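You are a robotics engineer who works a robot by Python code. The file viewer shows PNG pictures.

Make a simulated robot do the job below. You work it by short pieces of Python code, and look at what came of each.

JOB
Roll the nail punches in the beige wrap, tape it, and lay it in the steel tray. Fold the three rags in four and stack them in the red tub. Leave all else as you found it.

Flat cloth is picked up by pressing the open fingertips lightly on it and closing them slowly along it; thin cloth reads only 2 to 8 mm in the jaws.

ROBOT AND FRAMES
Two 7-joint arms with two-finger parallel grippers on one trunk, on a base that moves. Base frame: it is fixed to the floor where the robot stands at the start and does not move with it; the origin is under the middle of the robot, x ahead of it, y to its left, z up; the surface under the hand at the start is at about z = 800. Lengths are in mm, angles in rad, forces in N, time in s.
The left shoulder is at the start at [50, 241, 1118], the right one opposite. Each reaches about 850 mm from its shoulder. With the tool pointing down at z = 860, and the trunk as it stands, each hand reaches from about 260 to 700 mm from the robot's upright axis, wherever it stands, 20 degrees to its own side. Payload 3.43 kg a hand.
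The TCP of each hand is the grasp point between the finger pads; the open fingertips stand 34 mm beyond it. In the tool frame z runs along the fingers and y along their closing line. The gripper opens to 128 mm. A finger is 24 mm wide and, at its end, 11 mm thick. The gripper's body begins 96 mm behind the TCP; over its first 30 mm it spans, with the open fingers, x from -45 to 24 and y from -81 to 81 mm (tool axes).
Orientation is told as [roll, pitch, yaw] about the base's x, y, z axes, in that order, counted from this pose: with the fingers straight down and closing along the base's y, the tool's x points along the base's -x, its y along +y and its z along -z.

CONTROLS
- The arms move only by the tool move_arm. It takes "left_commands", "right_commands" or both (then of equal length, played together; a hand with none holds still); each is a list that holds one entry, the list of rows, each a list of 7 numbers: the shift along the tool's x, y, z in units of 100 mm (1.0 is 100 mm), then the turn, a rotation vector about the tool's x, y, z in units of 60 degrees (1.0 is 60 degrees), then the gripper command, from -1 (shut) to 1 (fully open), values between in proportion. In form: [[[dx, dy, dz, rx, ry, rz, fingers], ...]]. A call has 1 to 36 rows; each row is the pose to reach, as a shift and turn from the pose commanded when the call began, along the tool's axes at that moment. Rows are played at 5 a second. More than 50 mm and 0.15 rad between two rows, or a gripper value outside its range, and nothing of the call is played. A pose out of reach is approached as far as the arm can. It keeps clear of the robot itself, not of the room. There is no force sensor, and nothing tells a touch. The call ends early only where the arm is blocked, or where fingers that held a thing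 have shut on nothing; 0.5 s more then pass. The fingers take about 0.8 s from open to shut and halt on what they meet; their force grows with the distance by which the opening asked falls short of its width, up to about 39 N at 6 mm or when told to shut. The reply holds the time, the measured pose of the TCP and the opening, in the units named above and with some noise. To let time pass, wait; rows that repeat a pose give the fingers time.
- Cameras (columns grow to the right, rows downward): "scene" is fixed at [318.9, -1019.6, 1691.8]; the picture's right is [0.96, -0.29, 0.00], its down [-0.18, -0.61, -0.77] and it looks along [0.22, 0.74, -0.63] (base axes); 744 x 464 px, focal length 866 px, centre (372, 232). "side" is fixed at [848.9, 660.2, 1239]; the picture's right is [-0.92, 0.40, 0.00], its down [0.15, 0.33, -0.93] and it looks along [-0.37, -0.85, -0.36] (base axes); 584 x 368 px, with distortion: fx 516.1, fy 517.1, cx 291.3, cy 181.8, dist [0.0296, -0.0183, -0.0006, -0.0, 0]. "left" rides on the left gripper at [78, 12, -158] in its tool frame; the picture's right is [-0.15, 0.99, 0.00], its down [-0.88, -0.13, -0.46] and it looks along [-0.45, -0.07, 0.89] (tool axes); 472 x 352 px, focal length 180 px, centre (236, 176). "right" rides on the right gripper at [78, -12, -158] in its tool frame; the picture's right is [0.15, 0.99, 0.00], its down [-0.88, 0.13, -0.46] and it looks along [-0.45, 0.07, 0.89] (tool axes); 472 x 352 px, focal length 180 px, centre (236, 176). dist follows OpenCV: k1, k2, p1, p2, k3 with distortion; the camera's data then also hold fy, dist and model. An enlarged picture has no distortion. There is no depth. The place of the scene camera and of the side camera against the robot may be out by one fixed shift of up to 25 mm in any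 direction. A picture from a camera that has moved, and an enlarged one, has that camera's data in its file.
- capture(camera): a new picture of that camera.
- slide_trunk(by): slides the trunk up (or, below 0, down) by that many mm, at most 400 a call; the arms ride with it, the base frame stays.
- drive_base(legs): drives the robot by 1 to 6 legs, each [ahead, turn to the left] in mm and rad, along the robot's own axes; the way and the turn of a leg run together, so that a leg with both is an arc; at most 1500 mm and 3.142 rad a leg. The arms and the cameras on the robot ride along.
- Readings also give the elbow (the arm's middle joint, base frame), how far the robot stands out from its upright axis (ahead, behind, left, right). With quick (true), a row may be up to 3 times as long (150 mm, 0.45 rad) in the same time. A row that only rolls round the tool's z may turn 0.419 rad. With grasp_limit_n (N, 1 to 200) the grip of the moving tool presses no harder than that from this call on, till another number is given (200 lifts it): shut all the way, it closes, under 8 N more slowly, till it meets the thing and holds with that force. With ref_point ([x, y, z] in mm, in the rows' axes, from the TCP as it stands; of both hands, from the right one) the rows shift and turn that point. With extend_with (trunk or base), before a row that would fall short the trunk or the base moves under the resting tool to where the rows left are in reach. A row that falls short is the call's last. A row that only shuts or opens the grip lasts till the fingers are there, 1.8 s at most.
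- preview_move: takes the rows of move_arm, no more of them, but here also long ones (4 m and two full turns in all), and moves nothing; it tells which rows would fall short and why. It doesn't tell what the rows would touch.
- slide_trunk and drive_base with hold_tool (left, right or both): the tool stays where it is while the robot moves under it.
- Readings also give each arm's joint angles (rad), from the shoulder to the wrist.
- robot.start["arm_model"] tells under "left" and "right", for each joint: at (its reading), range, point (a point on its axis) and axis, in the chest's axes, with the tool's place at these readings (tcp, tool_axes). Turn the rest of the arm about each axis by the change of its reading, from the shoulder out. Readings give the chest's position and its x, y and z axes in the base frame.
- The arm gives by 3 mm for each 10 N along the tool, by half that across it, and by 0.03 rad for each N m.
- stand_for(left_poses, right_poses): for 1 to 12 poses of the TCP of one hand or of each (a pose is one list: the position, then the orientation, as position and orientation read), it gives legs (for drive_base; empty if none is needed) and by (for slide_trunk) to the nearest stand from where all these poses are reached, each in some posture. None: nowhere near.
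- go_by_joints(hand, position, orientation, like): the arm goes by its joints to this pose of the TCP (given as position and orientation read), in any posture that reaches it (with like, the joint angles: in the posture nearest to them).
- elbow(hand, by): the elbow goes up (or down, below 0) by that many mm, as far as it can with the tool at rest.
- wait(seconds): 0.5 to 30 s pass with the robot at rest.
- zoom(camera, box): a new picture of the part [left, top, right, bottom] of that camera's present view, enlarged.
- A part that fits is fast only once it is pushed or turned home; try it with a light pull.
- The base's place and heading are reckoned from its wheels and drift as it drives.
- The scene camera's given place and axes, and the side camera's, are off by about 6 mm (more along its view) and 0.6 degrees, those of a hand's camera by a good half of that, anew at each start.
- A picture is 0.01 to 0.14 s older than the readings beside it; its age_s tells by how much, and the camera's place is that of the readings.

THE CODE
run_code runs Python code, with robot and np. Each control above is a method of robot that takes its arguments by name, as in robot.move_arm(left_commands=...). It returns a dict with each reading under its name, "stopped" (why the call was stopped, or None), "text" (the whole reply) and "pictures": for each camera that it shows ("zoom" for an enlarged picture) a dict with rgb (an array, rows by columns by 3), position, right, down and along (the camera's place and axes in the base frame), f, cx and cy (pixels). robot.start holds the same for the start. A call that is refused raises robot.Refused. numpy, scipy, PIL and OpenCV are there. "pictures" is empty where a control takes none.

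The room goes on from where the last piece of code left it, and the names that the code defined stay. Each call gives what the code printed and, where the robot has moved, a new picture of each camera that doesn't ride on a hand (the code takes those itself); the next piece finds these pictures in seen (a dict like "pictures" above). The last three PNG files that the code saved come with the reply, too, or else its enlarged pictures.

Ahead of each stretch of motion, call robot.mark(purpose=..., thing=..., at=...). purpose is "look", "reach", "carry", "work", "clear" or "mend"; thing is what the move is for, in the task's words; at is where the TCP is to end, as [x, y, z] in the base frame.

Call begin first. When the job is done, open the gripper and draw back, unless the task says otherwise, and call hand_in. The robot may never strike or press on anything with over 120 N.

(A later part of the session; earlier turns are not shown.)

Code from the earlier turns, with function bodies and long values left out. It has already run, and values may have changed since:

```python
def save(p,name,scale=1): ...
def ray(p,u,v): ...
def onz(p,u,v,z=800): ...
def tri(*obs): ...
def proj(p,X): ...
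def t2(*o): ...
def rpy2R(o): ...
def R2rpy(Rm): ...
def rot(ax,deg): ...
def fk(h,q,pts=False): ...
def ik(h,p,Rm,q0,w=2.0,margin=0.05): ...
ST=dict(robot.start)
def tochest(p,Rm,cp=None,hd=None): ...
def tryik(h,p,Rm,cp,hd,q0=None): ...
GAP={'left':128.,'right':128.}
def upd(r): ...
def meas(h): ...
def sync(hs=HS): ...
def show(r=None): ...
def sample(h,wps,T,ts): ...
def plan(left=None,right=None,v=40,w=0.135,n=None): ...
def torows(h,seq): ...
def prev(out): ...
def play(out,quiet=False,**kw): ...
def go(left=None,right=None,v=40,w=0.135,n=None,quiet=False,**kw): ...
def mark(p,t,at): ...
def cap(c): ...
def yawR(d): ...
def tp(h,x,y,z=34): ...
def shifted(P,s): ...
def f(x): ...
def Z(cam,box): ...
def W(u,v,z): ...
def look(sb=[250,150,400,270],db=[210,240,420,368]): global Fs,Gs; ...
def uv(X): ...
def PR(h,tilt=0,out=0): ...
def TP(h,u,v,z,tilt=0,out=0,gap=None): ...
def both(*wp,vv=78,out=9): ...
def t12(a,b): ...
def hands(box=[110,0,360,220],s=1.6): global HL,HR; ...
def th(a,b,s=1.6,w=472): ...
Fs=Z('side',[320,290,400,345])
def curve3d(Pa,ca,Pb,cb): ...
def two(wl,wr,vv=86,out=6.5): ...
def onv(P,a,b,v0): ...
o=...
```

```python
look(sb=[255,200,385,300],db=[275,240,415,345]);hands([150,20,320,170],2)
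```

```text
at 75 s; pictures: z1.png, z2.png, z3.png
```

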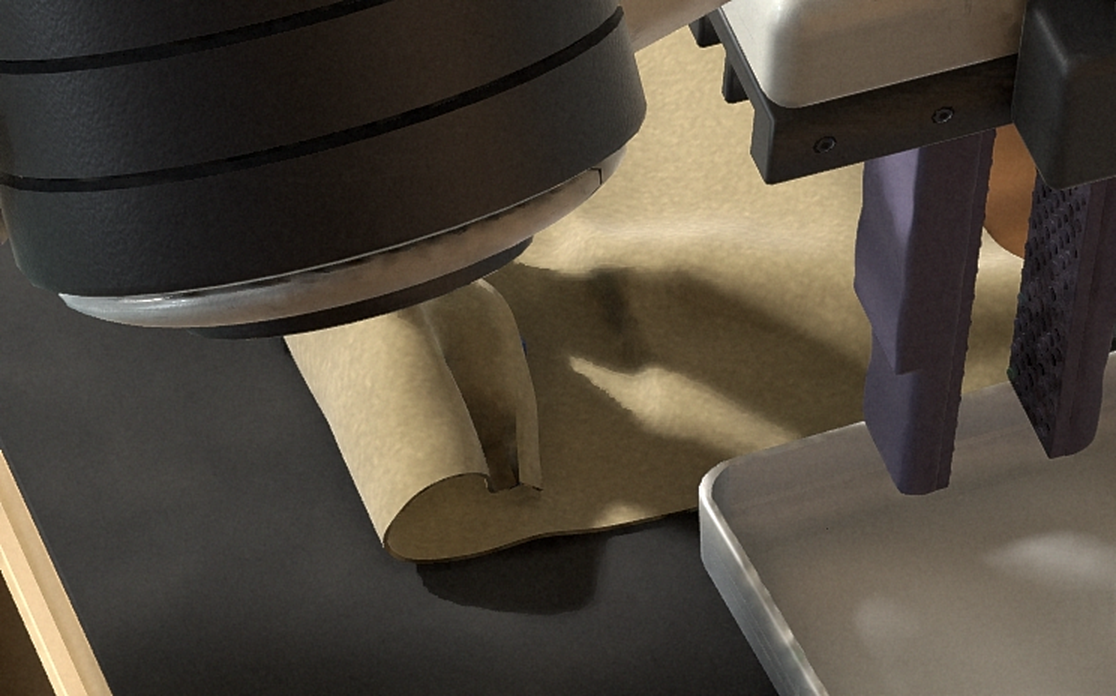

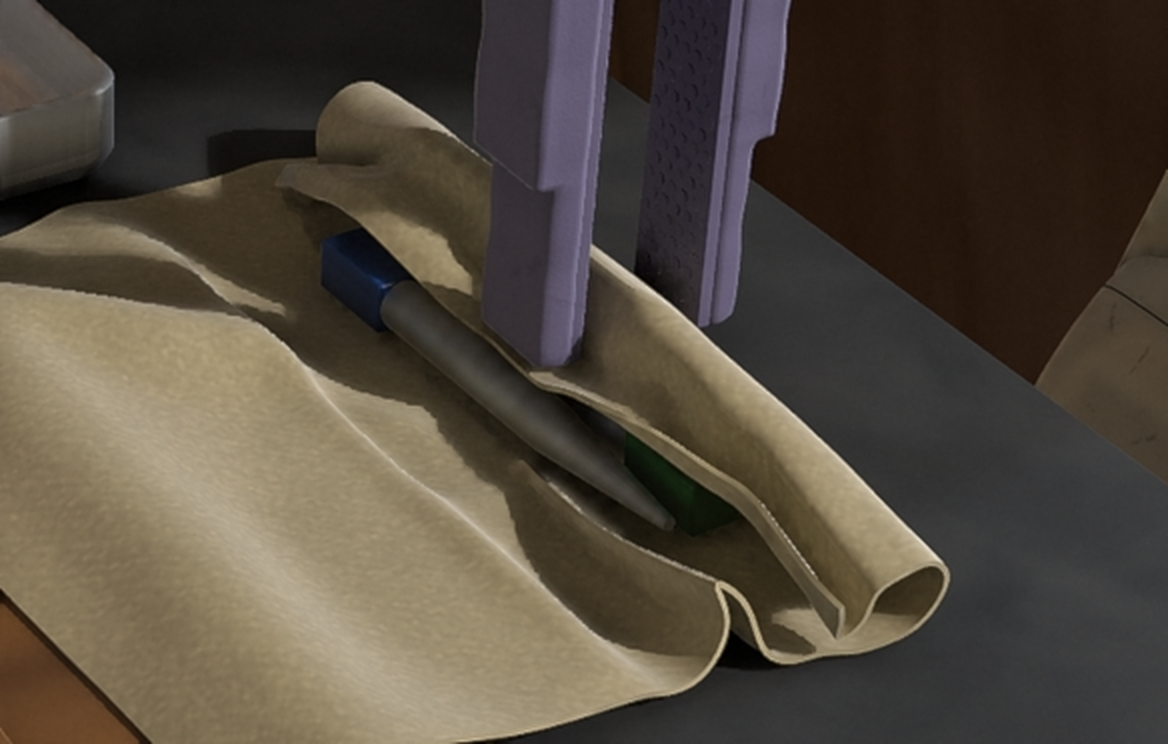

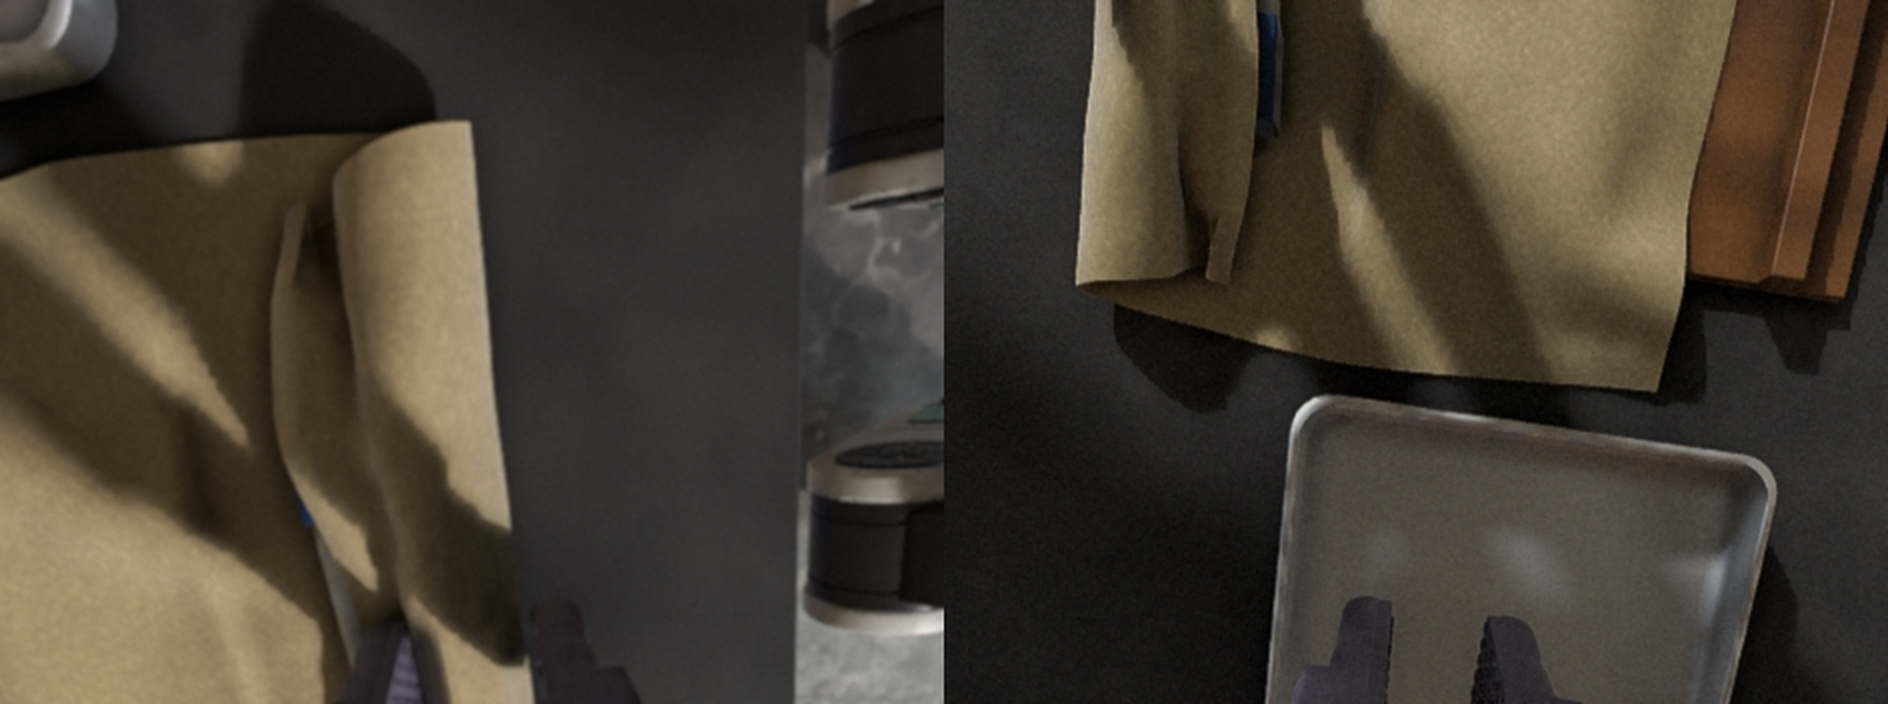

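```python
print('blue head',uv(onz(Fs,322/2,237/2,812.5)),uv(onz(Fs,383/2,289/2,812.5)),'tip',uv(onz(Fs,671/2,524/2,806.5)),'green end bottom',uv(onz(Fs,696/2,534/2,801)))
GAP['left']=30
mark('clear','beige wrap',W(186,76,865))
p=uv(meas('left')[0]+34*meas('left')[1][:,2]);print(p)
o=plan(left=[TP('left',p[0]-1,p[1],818,-2,0,38),TP('left',p[0],p[1],845,0,0,38),TP('left',150,70,852,0,11,10),TP('left',186,76,835,0,12,0)],
       right=[TP('right',140,-185,868,0,12,22),TP('right',145,-180,868,0,12,22),TP('right',175,-90,858,0,12,10),TP('right',186,-61,835,0,12,0)],v=[4,16,40,20]);prev(o);play(o)
look(sb=[245,160,425,300],db=[215,240,415,368]);hands([110,0,360,220])
```

```text
blue head [ 80.3 -59.3 812.5] [ 79.6 -33.9 812.5] tip [ 69.7  61.5 806.5] green end bottom [ 62.4  60.5 801. ]
[ 44.8   2.  815. ]
9 rows: every row is in reach
left [626.6 154.5 866.6] [ 0.6 11.8 95.1] gap 0.7 err [-0.1  0.2 -1.7] [ 0.1  0.6 -0.2] q [ 1.87  0.44 -2.12  1.42 -1.05  1.08 -0.79]
right [640.3   4.6 868.5] [ -0.3  11.9 -84.8] gap 0.0 err [-0.1  0.8  0.2] [-0.1  0.3  0.1] q [ 1.87  0.25 -2.12  1.31 -0.99  1.06 -0.75]
t 77.2 base [105.3, 6.9, 0.075] chest [106.2, 3.9, 1118.0]
at 77 s; pictures: scene, side, z1.png, z2.png, z3.png
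```

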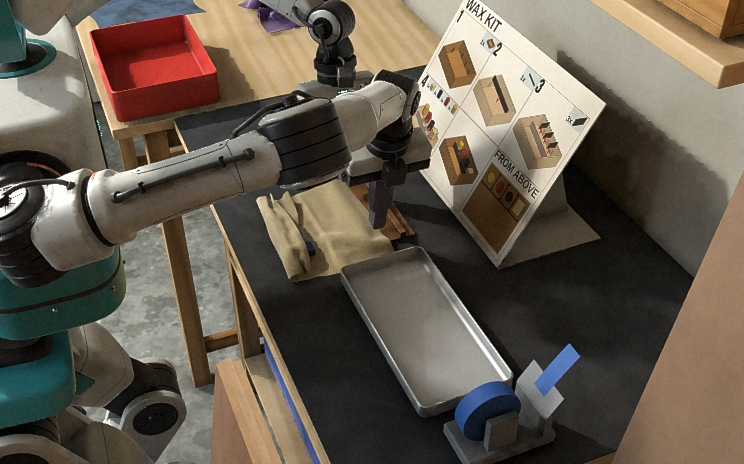

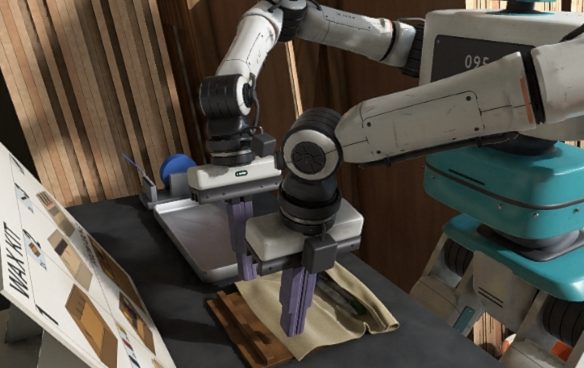

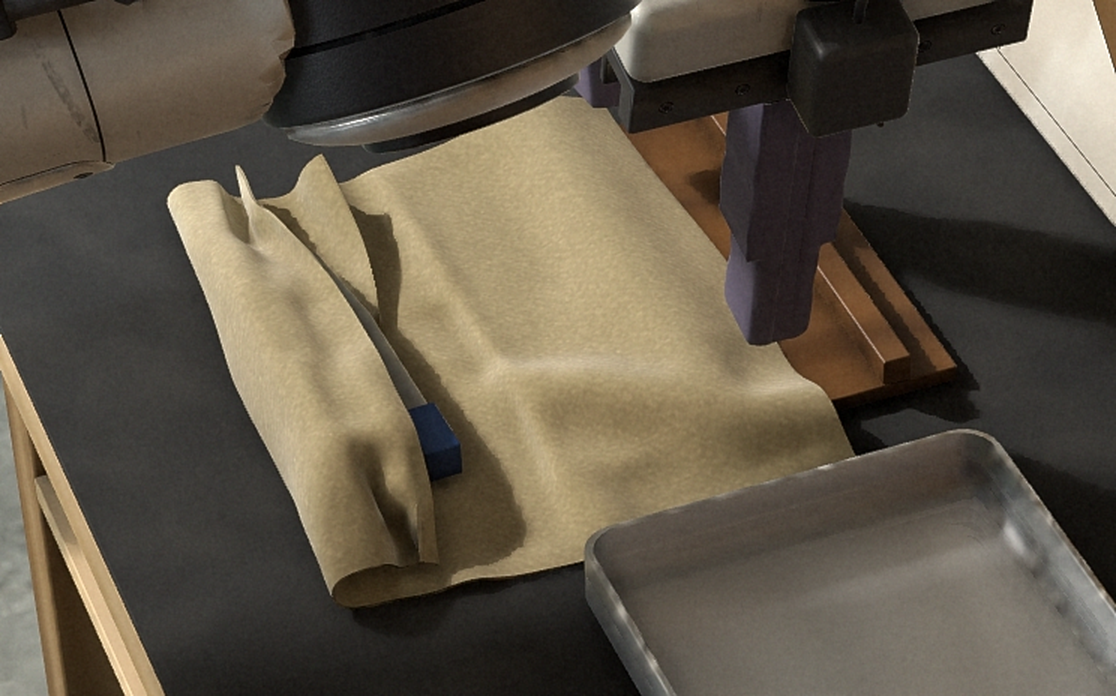

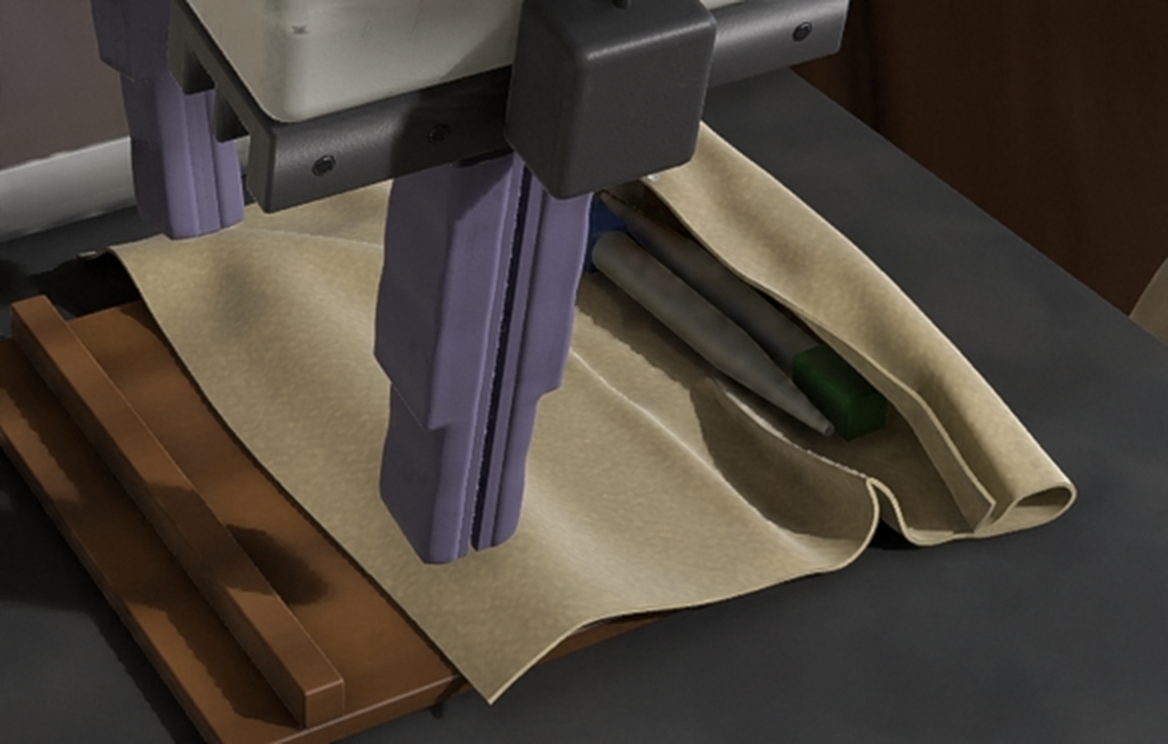

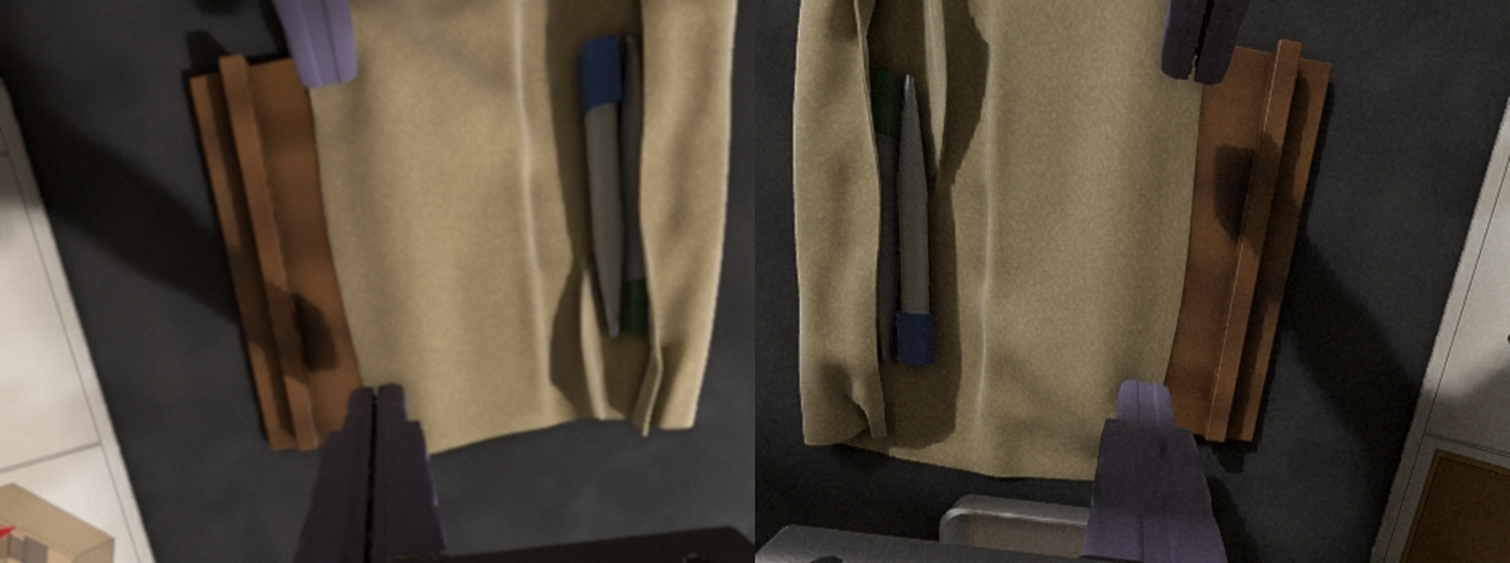

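```python
Gs=Z('scene',[245,185,335,290]);Fs=Z('side',[300,245,410,345]);save(Gs,'z1.png',1.5);save(Fs,'z2.png',2)
HL=Z('left',[280,0,370,150]);HR=Z('right',[100,0,190,150]);save(np.hstack([HL['rgb'],HR['rgb']]),'z3.png',2)
```

```text
at 77 s; pictures: z1.png, z2.png, z3.png
```

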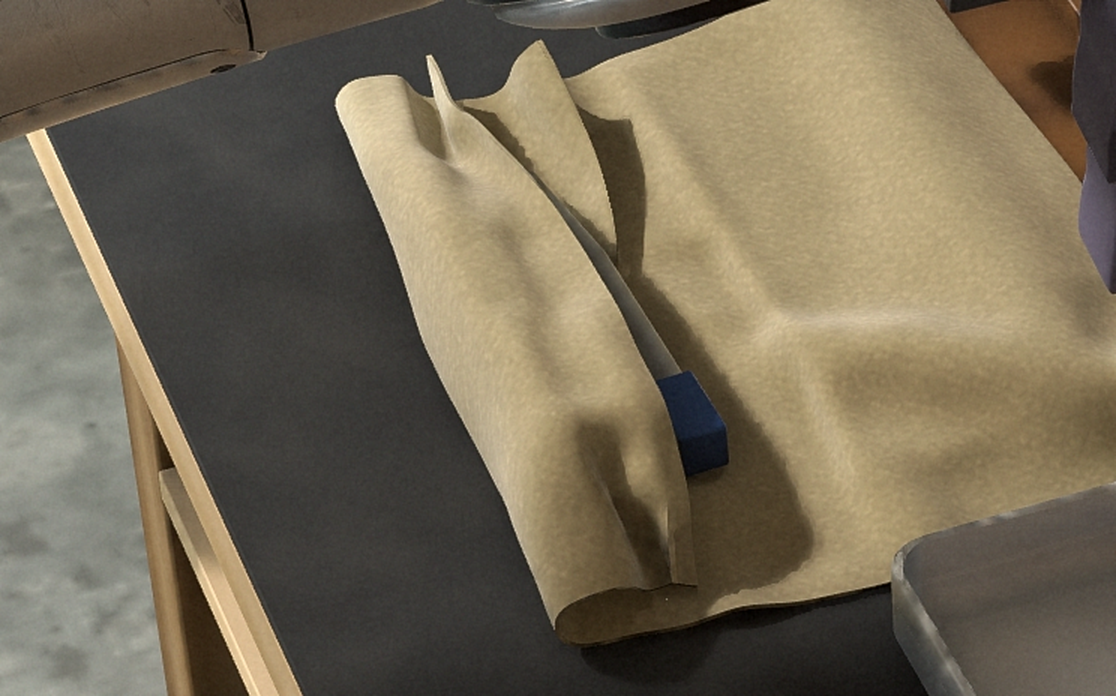

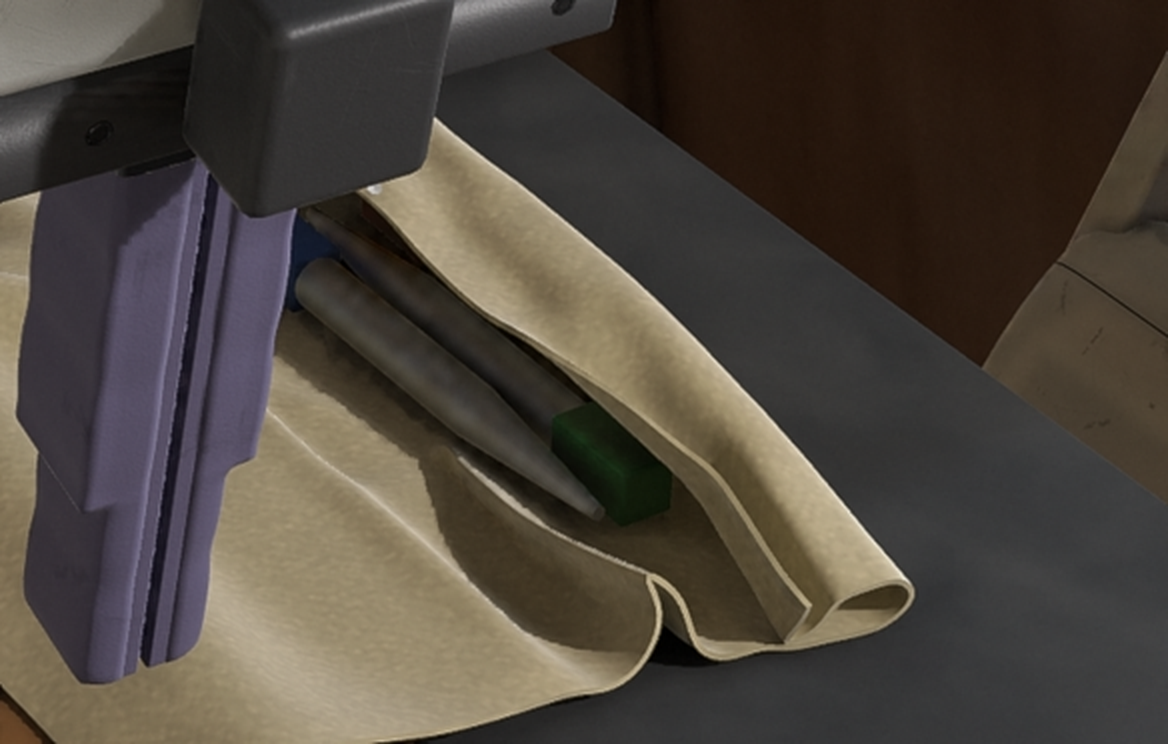

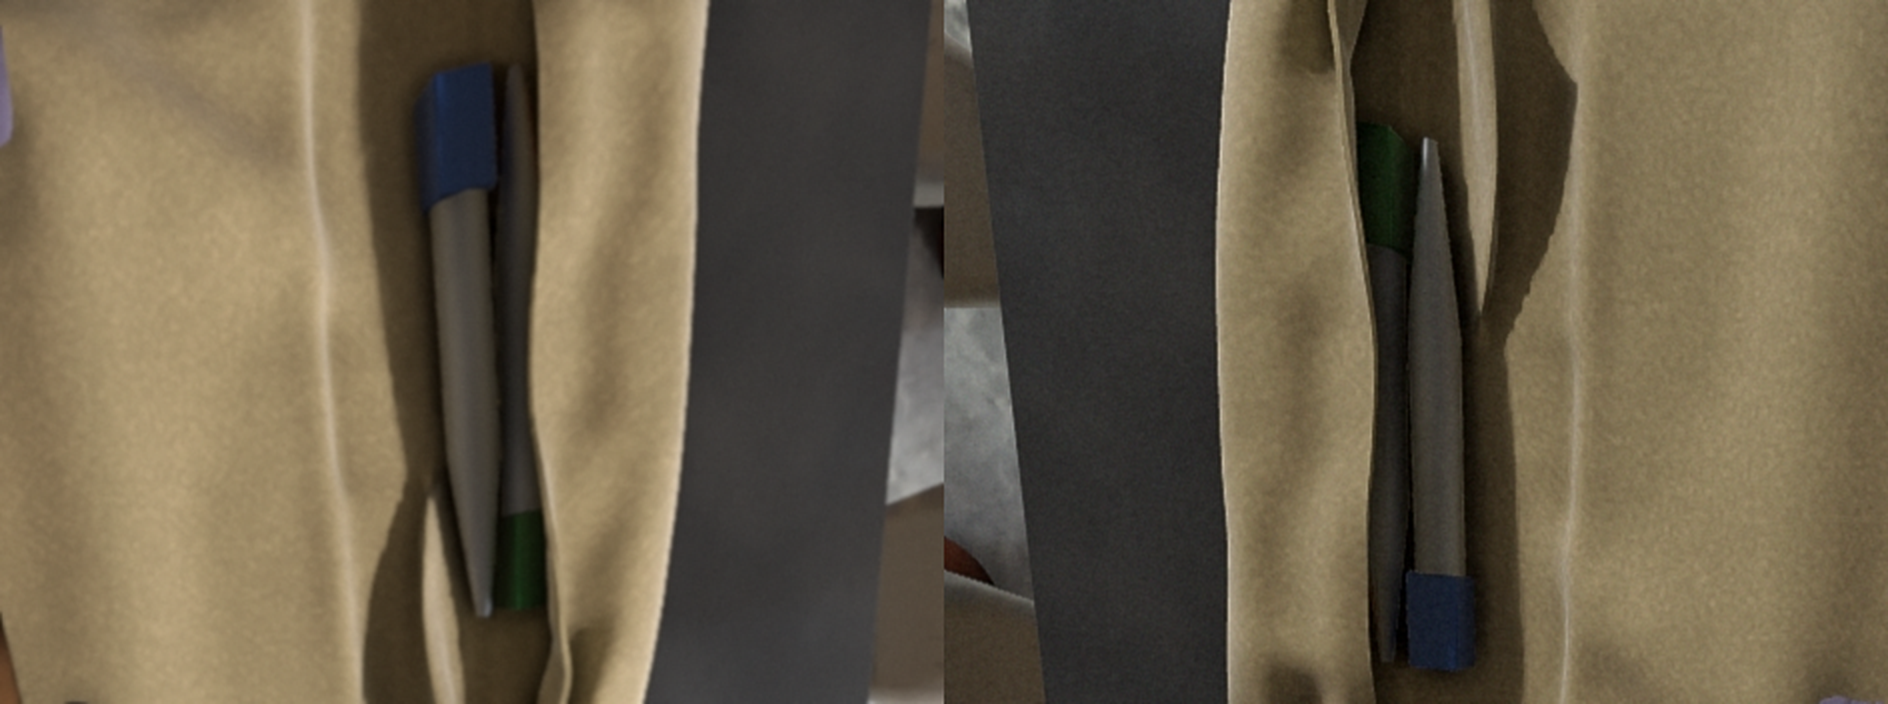

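```python
def t3(**k):
    o=[]
    if 'g' in k:o.append((Gs,k['g'][0]/1.5,k['g'][1]/1.5))
    if 'f' in k:o.append((Fs,k['f'][0]/2,k['f'][1]/2))
    if 'l' in k:o.append((HL,k['l'][0]/2,k['l'][1]/2))
    if 'r' in k:o.append((HR,k['r'][0]/2-472,k['r'][1]/2))
    X,e=tri(*o);return uv(X),e
print('btip',t3(f=(599,513),l=(483,611),r=(1430,140)))
print('gtip',t3(f=(305,211),l=(515,68),r=(1388,660)))
print('bhead far top',t3(g=(727,430),l=(437,72),r=(1467,670)))
print('ghead front top',t3(f=(620,480),l=(497,608),r=(1390,125)))
print('lip L',t3(g=(430,56),f=(809,607)),'bight L',t3(g=(336,100),f=(913,592)),'pleat',t3(g=(540,41),f=(651,576)))
print('flap edge')
curve3d(Fs,np.array([(715,465),(640,413),(570,365),(480,311),(420,255),(362,195)])/2,Gs,np.array([(430,56),(455,105),(500,145),(555,205),(605,275),(640,350),(670,420),(690,500),(697,585)])/1.5)
print('rear',[uv(onz(Gs,a/1.5,b/1.5,807)) for a,b in [(370,180),(400,265),(428,350),(470,430),(510,515),(555,625)]])
print('right end',onv(Gs,697/1.5,585/1.5,-105),onv(Gs,600/1.5,592/1.5,-107),onv(Gs,556/1.5,625/1.5,-108))
print('crease',[uv(onz(HL,a/2,b/2,806)) for a,b in [(308,100),(322,330),(352,600)]])
```

```text
btip (array([ 70.7,  61.7, 807.5]), [0.5, 2.0, 1.8])
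gtip (array([ 62.7, -57.6, 808.6]), [0.4, 1.2, 0.9])
bhead far top (array([ 82. , -57.8, 810.3]), [0.3, 2.7, 2.9])
ghead front top (array([ 66.4,  61.1, 812.7]), [1.1, 2.4, 1.5])
lip L (array([ 58.2, 110.3, 812.5]), [0.0, 0.0]) bight L (array([ 32.3, 109.4, 806. ]), [0.2, 0.2]) pleat (array([ 84.2,  96.5, 819.7]), [0.0, 0.0])
flap edge
[ 55.1  76.9 822. ] [0.0, 0.0]
[ 58.8  58.1 823.7] [0.1, 0.1]
[ 62.1  39.2 824.7] [0.1, 0.1]
[ 66.3  13.9 824.2] [0.1, 0.1]
[ 67.3  -6.3 826.6] [0.1, 0.1]
[ 66.4 -30.1 828. ] [0.1, 0.1]
rear [array([ 30.5,  72.5, 807. ]), array([ 27.7,  36.4, 807. ]), array([ 24.6,   1.8, 807. ]), array([ 25.3, -31. , 807. ]), array([ 24.9, -64.4, 807. ]), array([  23. , -105.3,  807. ])]
right end [  57.9 -105.   807.5] [  33.9 -107.   815.1] [  22.6 -108.   809.5]
crease [array([106.6, -60.1, 806. ]), array([106.4, -12.4, 806. ]), array([102.6,  52.4, 806. ])]
at 77 s; pictures: none, as the robot has not moved
```

```python
mark('mend','beige wrap',W(56,86,868))
go(left=[TP('left',120,84,846,0,9,18),TP('left',55,86,836,0,7.5,24)],right=[TP('right',120,-75,846,0,10,18),TP('right',58,-81,836,0,8,24)],v=35)
Gs=Z('scene',[245,205,335,300]);Fs=Z('side',[300,245,410,345]);save(Gs,'z1.png',1.5);save(Fs,'z2.png',2)
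hands([180,50,300,160],2)
```

```text
left [495.3 149.9 868.8] [ 0.2  7.5 95.2] gap 24.5 err [-0.3  0.1 -0.9] [-0.   0.2  0. ] q [ 2.07  0.56 -2.22  2.   -1.25  0.97 -0.35]
right [514.7 -24.8 870.4] [ -0.1   8.  -84.9] gap 23.8 err [0.2 0.6 0.7] [ 0.   0.1 -0.1] q [ 2.1   0.36 -2.24  1.91 -1.13  0.88 -0.35]
t 78.4 base [105.3, 7.0, 0.075] chest [106.6, 4.0, 1117.8]
at 78 s; pictures: scene, side, z1.png, z2.png, z3.png
```

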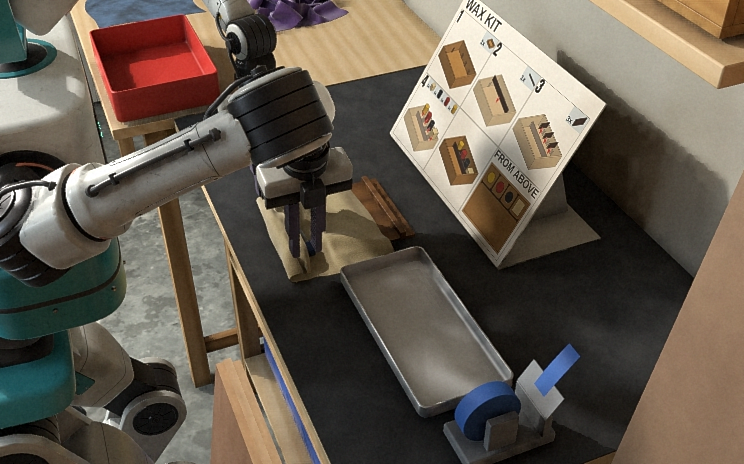

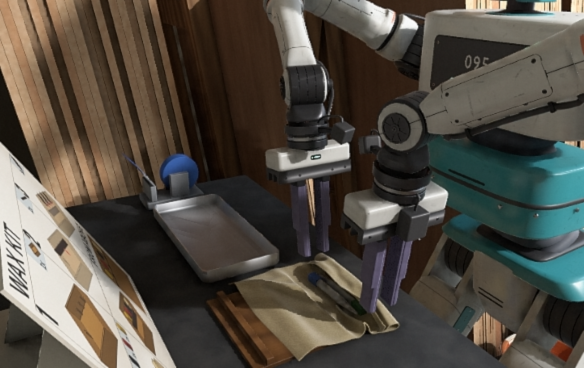

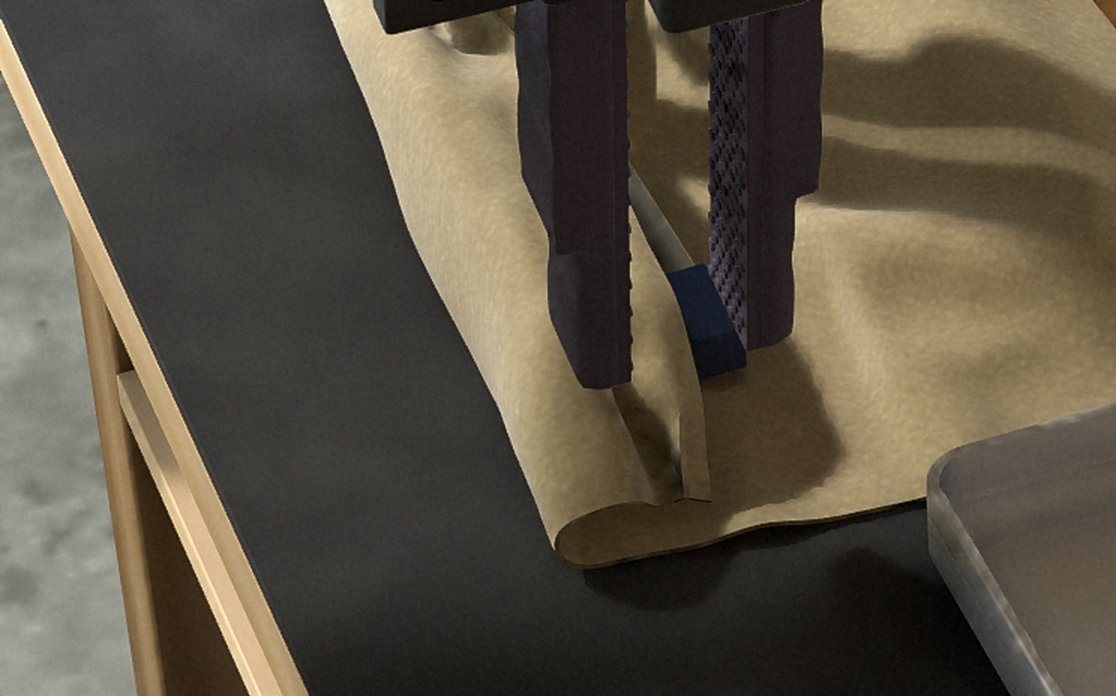

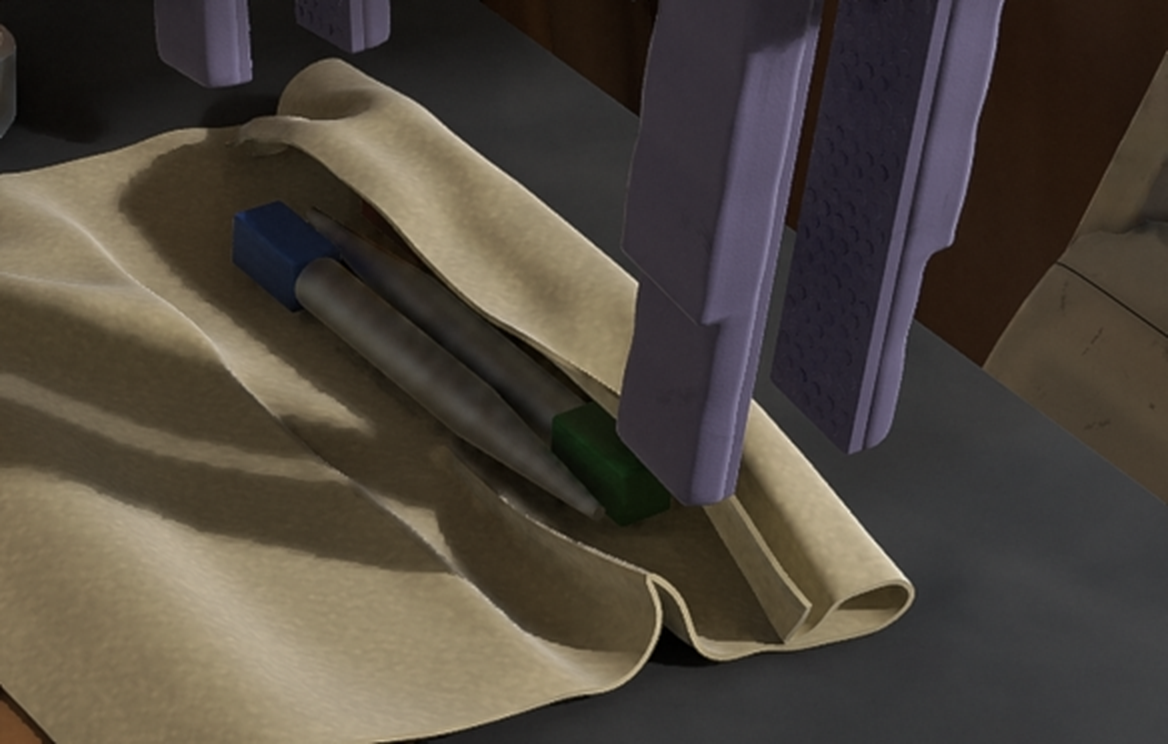

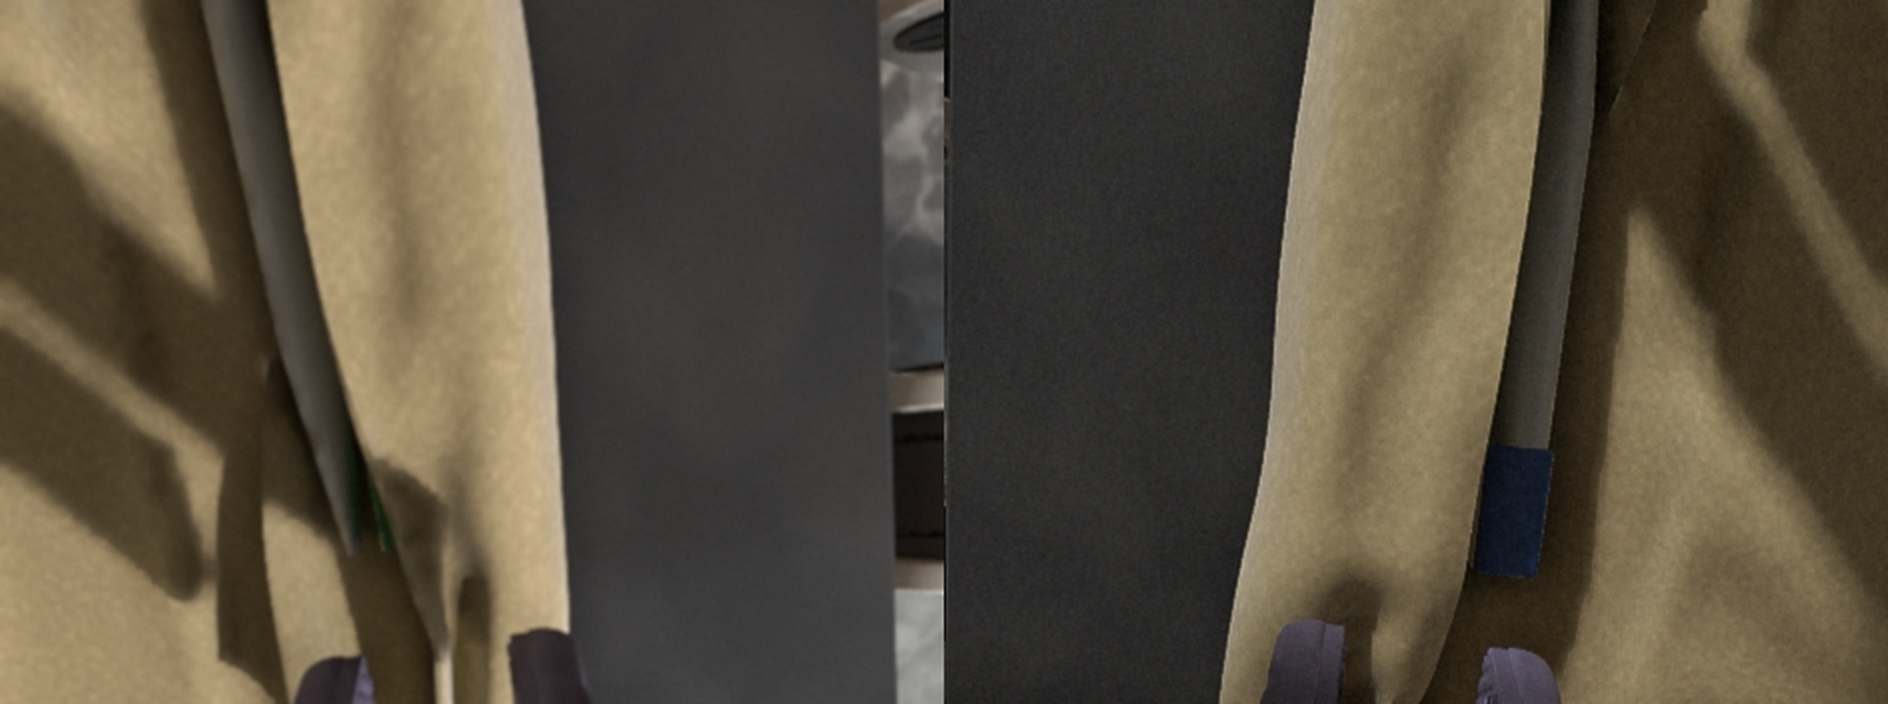

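```python
for a,b,v0 in [(335,60,-106),(405,98,-62),(530,200,-10),(385,112,-65),(300,118,-75),(243,128,-100)]: print((a,b),v0,onv(Fs,a/2,b/2,v0))
curve3d(Fs,np.array([(362,195),(330,165),(300,147),(270,138)])/2,Gs,np.array([(650,230),(675,290),(690,350),(703,410),(711,500)])/1.5)
print(t3(g=(615,390),r=(1345,585)))
```

```text
(335, 60) -106 [  25.3 -106.   812.3]
(405, 98) -62 [ 35.  -62.  826.8]
(530, 200) -10 [ 37.6 -10.  829. ]
(385, 112) -65 [ 38.1 -65.  822.6]
(300, 118) -75 [ 54.1 -75.  820.5]
(243, 128) -100 [  53.7 -100.   805.2]
[ 66.4 -34.2 825.3] [2.2, 2.2]
[ 66.8 -42.3 829. ] [0.0, 0.0]
[ 66.5 -54.8 827. ] [0.0, 0.0]
[ 65.3 -69.2 821.5] [0.0, 0.0]
(array([ 48.5, -64.7, 808.6]), [1.2, 1.2])
at 78 s; pictures: none, as the robot has not moved
```

```python
mark('mend','beige wrap',W(55,86,842))
go(left=[TP('left',54,86,808,0,7.5,24),TP('left',54,86,808,0,7.5,16),TP('left',54,86,808,0,7.5,0),TP('left',54,86,808,0,7.5,0)],
   right=[TP('right',58,-81,806.5,0,8,24),TP('right',57,-81,806.5,0,8,16),TP('right',56,-81,806.5,0,8,0),TP('right',56,-81,806.5,0,8,0)],v=12,grasp_limit_n=25)
if min(ST['left_finger_gap'],ST['right_finger_gap'])>0.6:
    go(left=[TP('left',46,87,826,0,7.5,0),TP('left',24,87,838,-3,7.5,0)],right=[TP('right',46,-82,826,0,8,0),TP('right',22,-82,838,-3,8,0)],v=10)
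look(sb=[235,195,335,300],db=[300,240,430,345]);hands([150,20,320,170],2)
```

```text
left [495.1 149.9 841.3] [ 0.4  7.5 95.2] gap 2.2 err [ 0.5  0.2 -0.4] [-0.   0.4 -0.1] q [ 1.97  0.57 -2.19  1.99 -1.35  0.96 -0.31]
right [512.3 -24.9 840.6] [  0.    8.  -84.8] gap 4.0 err [-0.2  0.7  0.4] [0. 0. 0.] q [ 2.03  0.34 -2.26  1.91 -1.22  0.84 -0.3 ]
t 81.5 base [105.3, 7.0, 0.075] chest [106.3, 3.9, 1118.5]
left [463.1 148.9 870.9] [-2.6  7.5 94.8] gap 2.2 err [ 0.2  1.1 -0.8] [-0.1  0.4 -0. ] q [ 2.08  0.62 -2.18  2.17 -1.4   0.97 -0.17]
right [477.1 -29.3 872.2] [  2.8   8.  -84.5] gap 4.0 err [0.1 0.5 0.6] [ 0.   0.2 -0.1] q [ 2.16  0.37 -2.24  2.1  -1.28  0.82 -0.14]
t 83.2 base [105.3, 7.0, 0.075] chest [106.5, 4.1, 1118.4]
at 83 s; pictures: scene, side, z1.png, z2.png, z3.png
```

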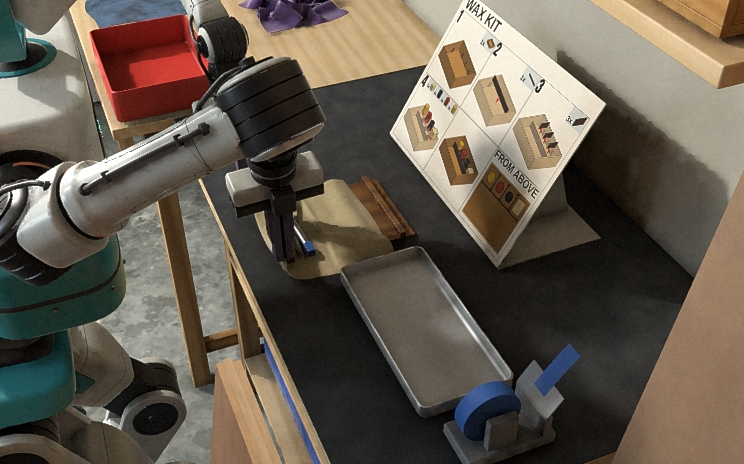

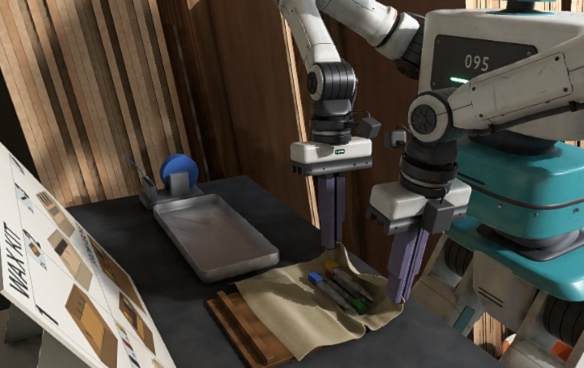

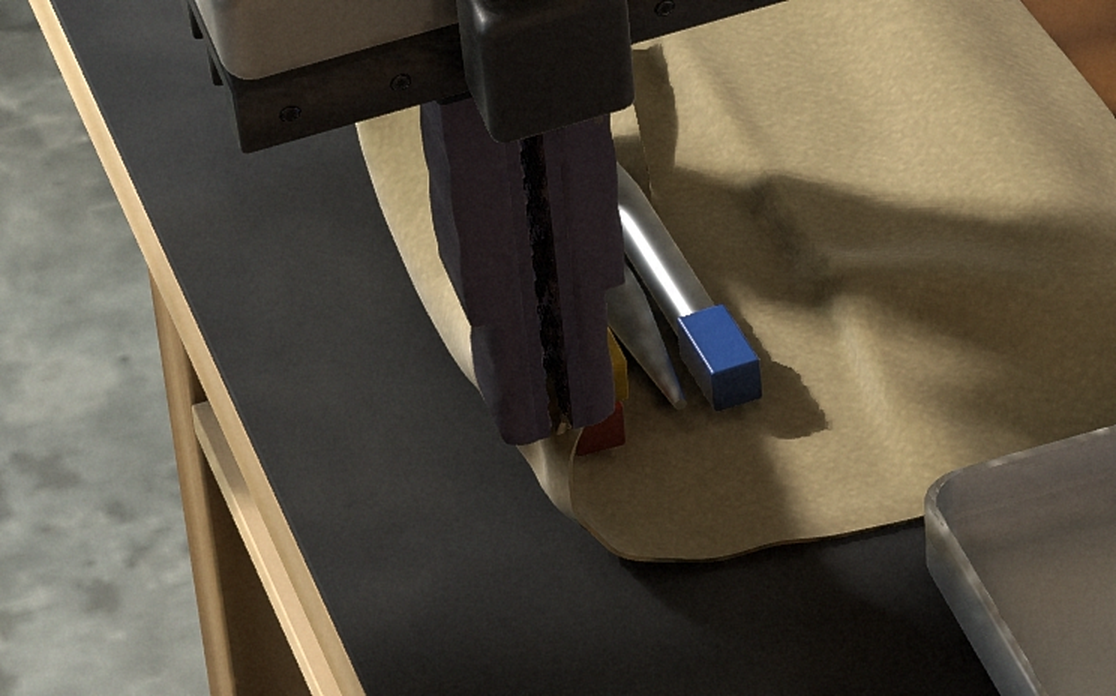

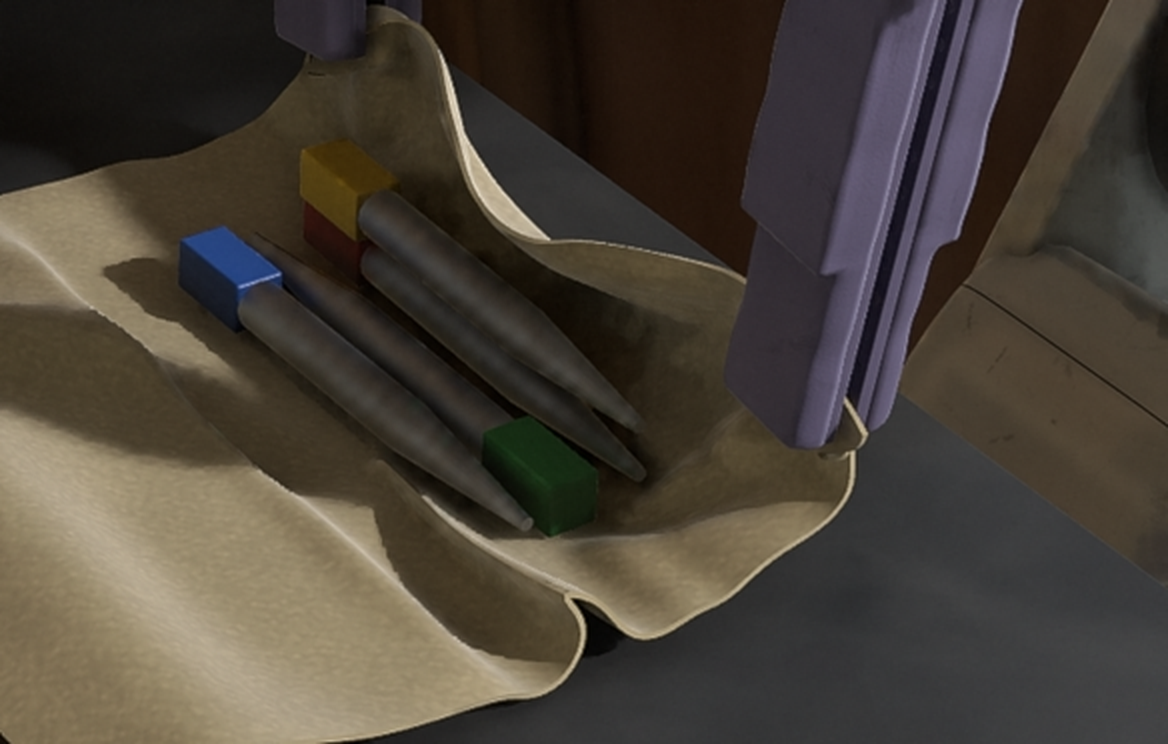

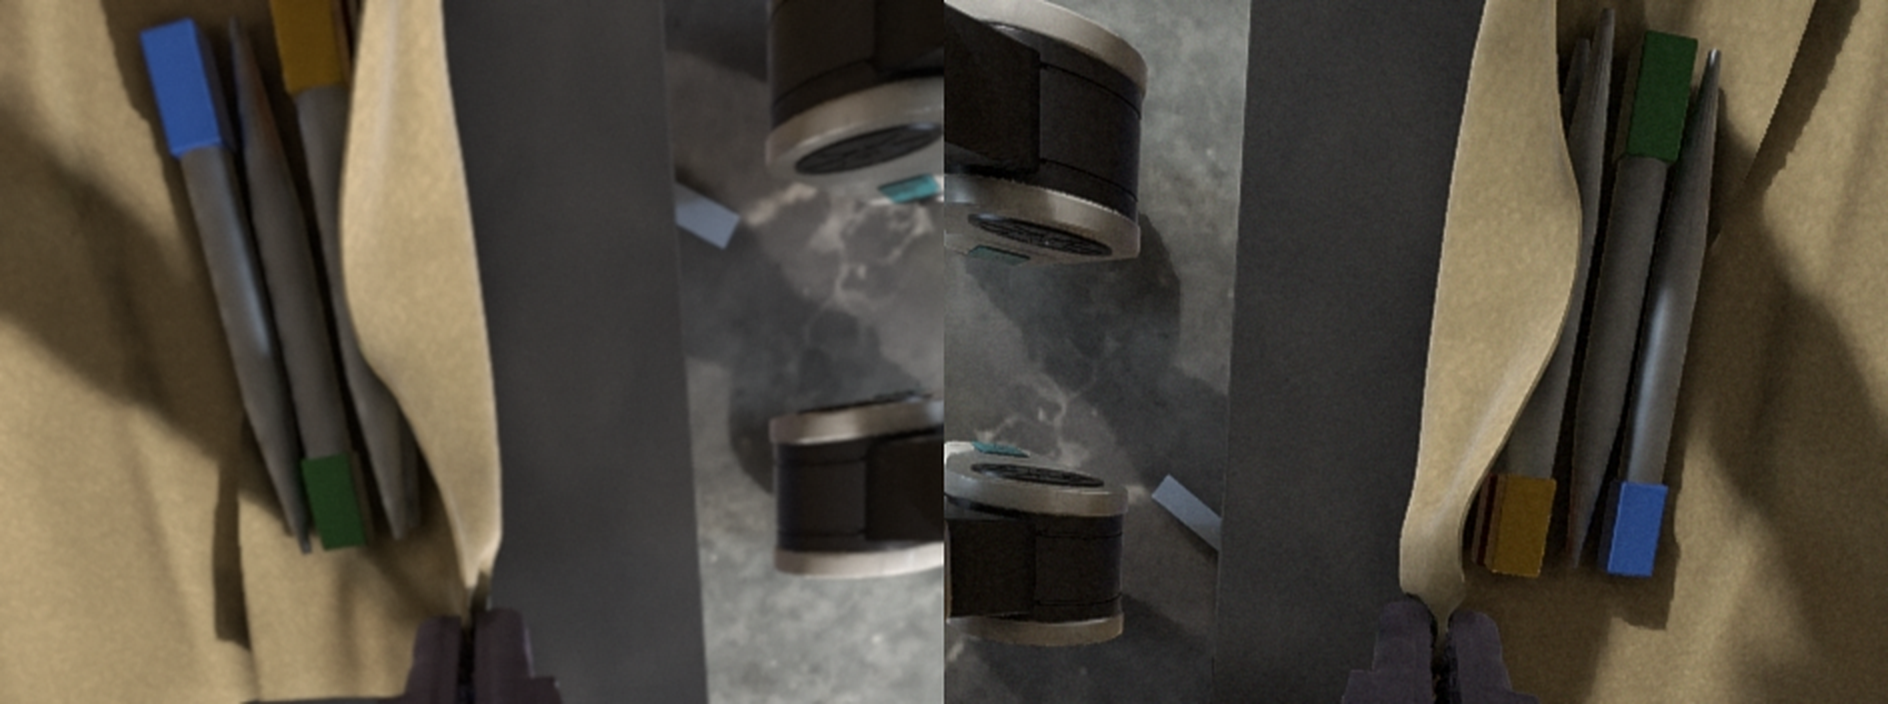

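```python
mark('work','beige wrap',W(-40,89,848))
o=plan(left=[TP('left',2,89,826,0,7.5,0),TP('left',-14,89.5,815,2,7.5,0),TP('left',-40,90,813,5,7.5,0)],right=[TP('right',2,-84,826,0,8,0),TP('right',-14,-84.5,815,2,8,0),TP('right',-40,-84,813,5,8,0)],v=[12,9,7]);prev(o);play(o)
look(sb=[215,160,425,300],db=[215,230,465,368]);hands([110,0,360,220])
```

```text
9 rows: every row is in reach
left [404.3 145.9 846.7] [ 5.3  7.4 96. ] gap 2.2 err [0.8 0.5 0.1] [0.1 0.2 0.1] q [ 2.03  0.63 -2.21  2.26 -1.37  0.95 -0.12]
right [421.  -36.5 847.1] [ -5.1   8.2 -85.7] gap 4.0 err [0.9 0.5 0.6] [ 0.2  0.1 -0.2] q [ 2.11  0.37 -2.26  2.18 -1.24  0.78 -0.09]
t 85.4 base [105.3, 7.0, 0.075] chest [106.7, 3.9, 1118.4]
at 85 s; pictures: scene, side, z1.png, z2.png, z3.png
```

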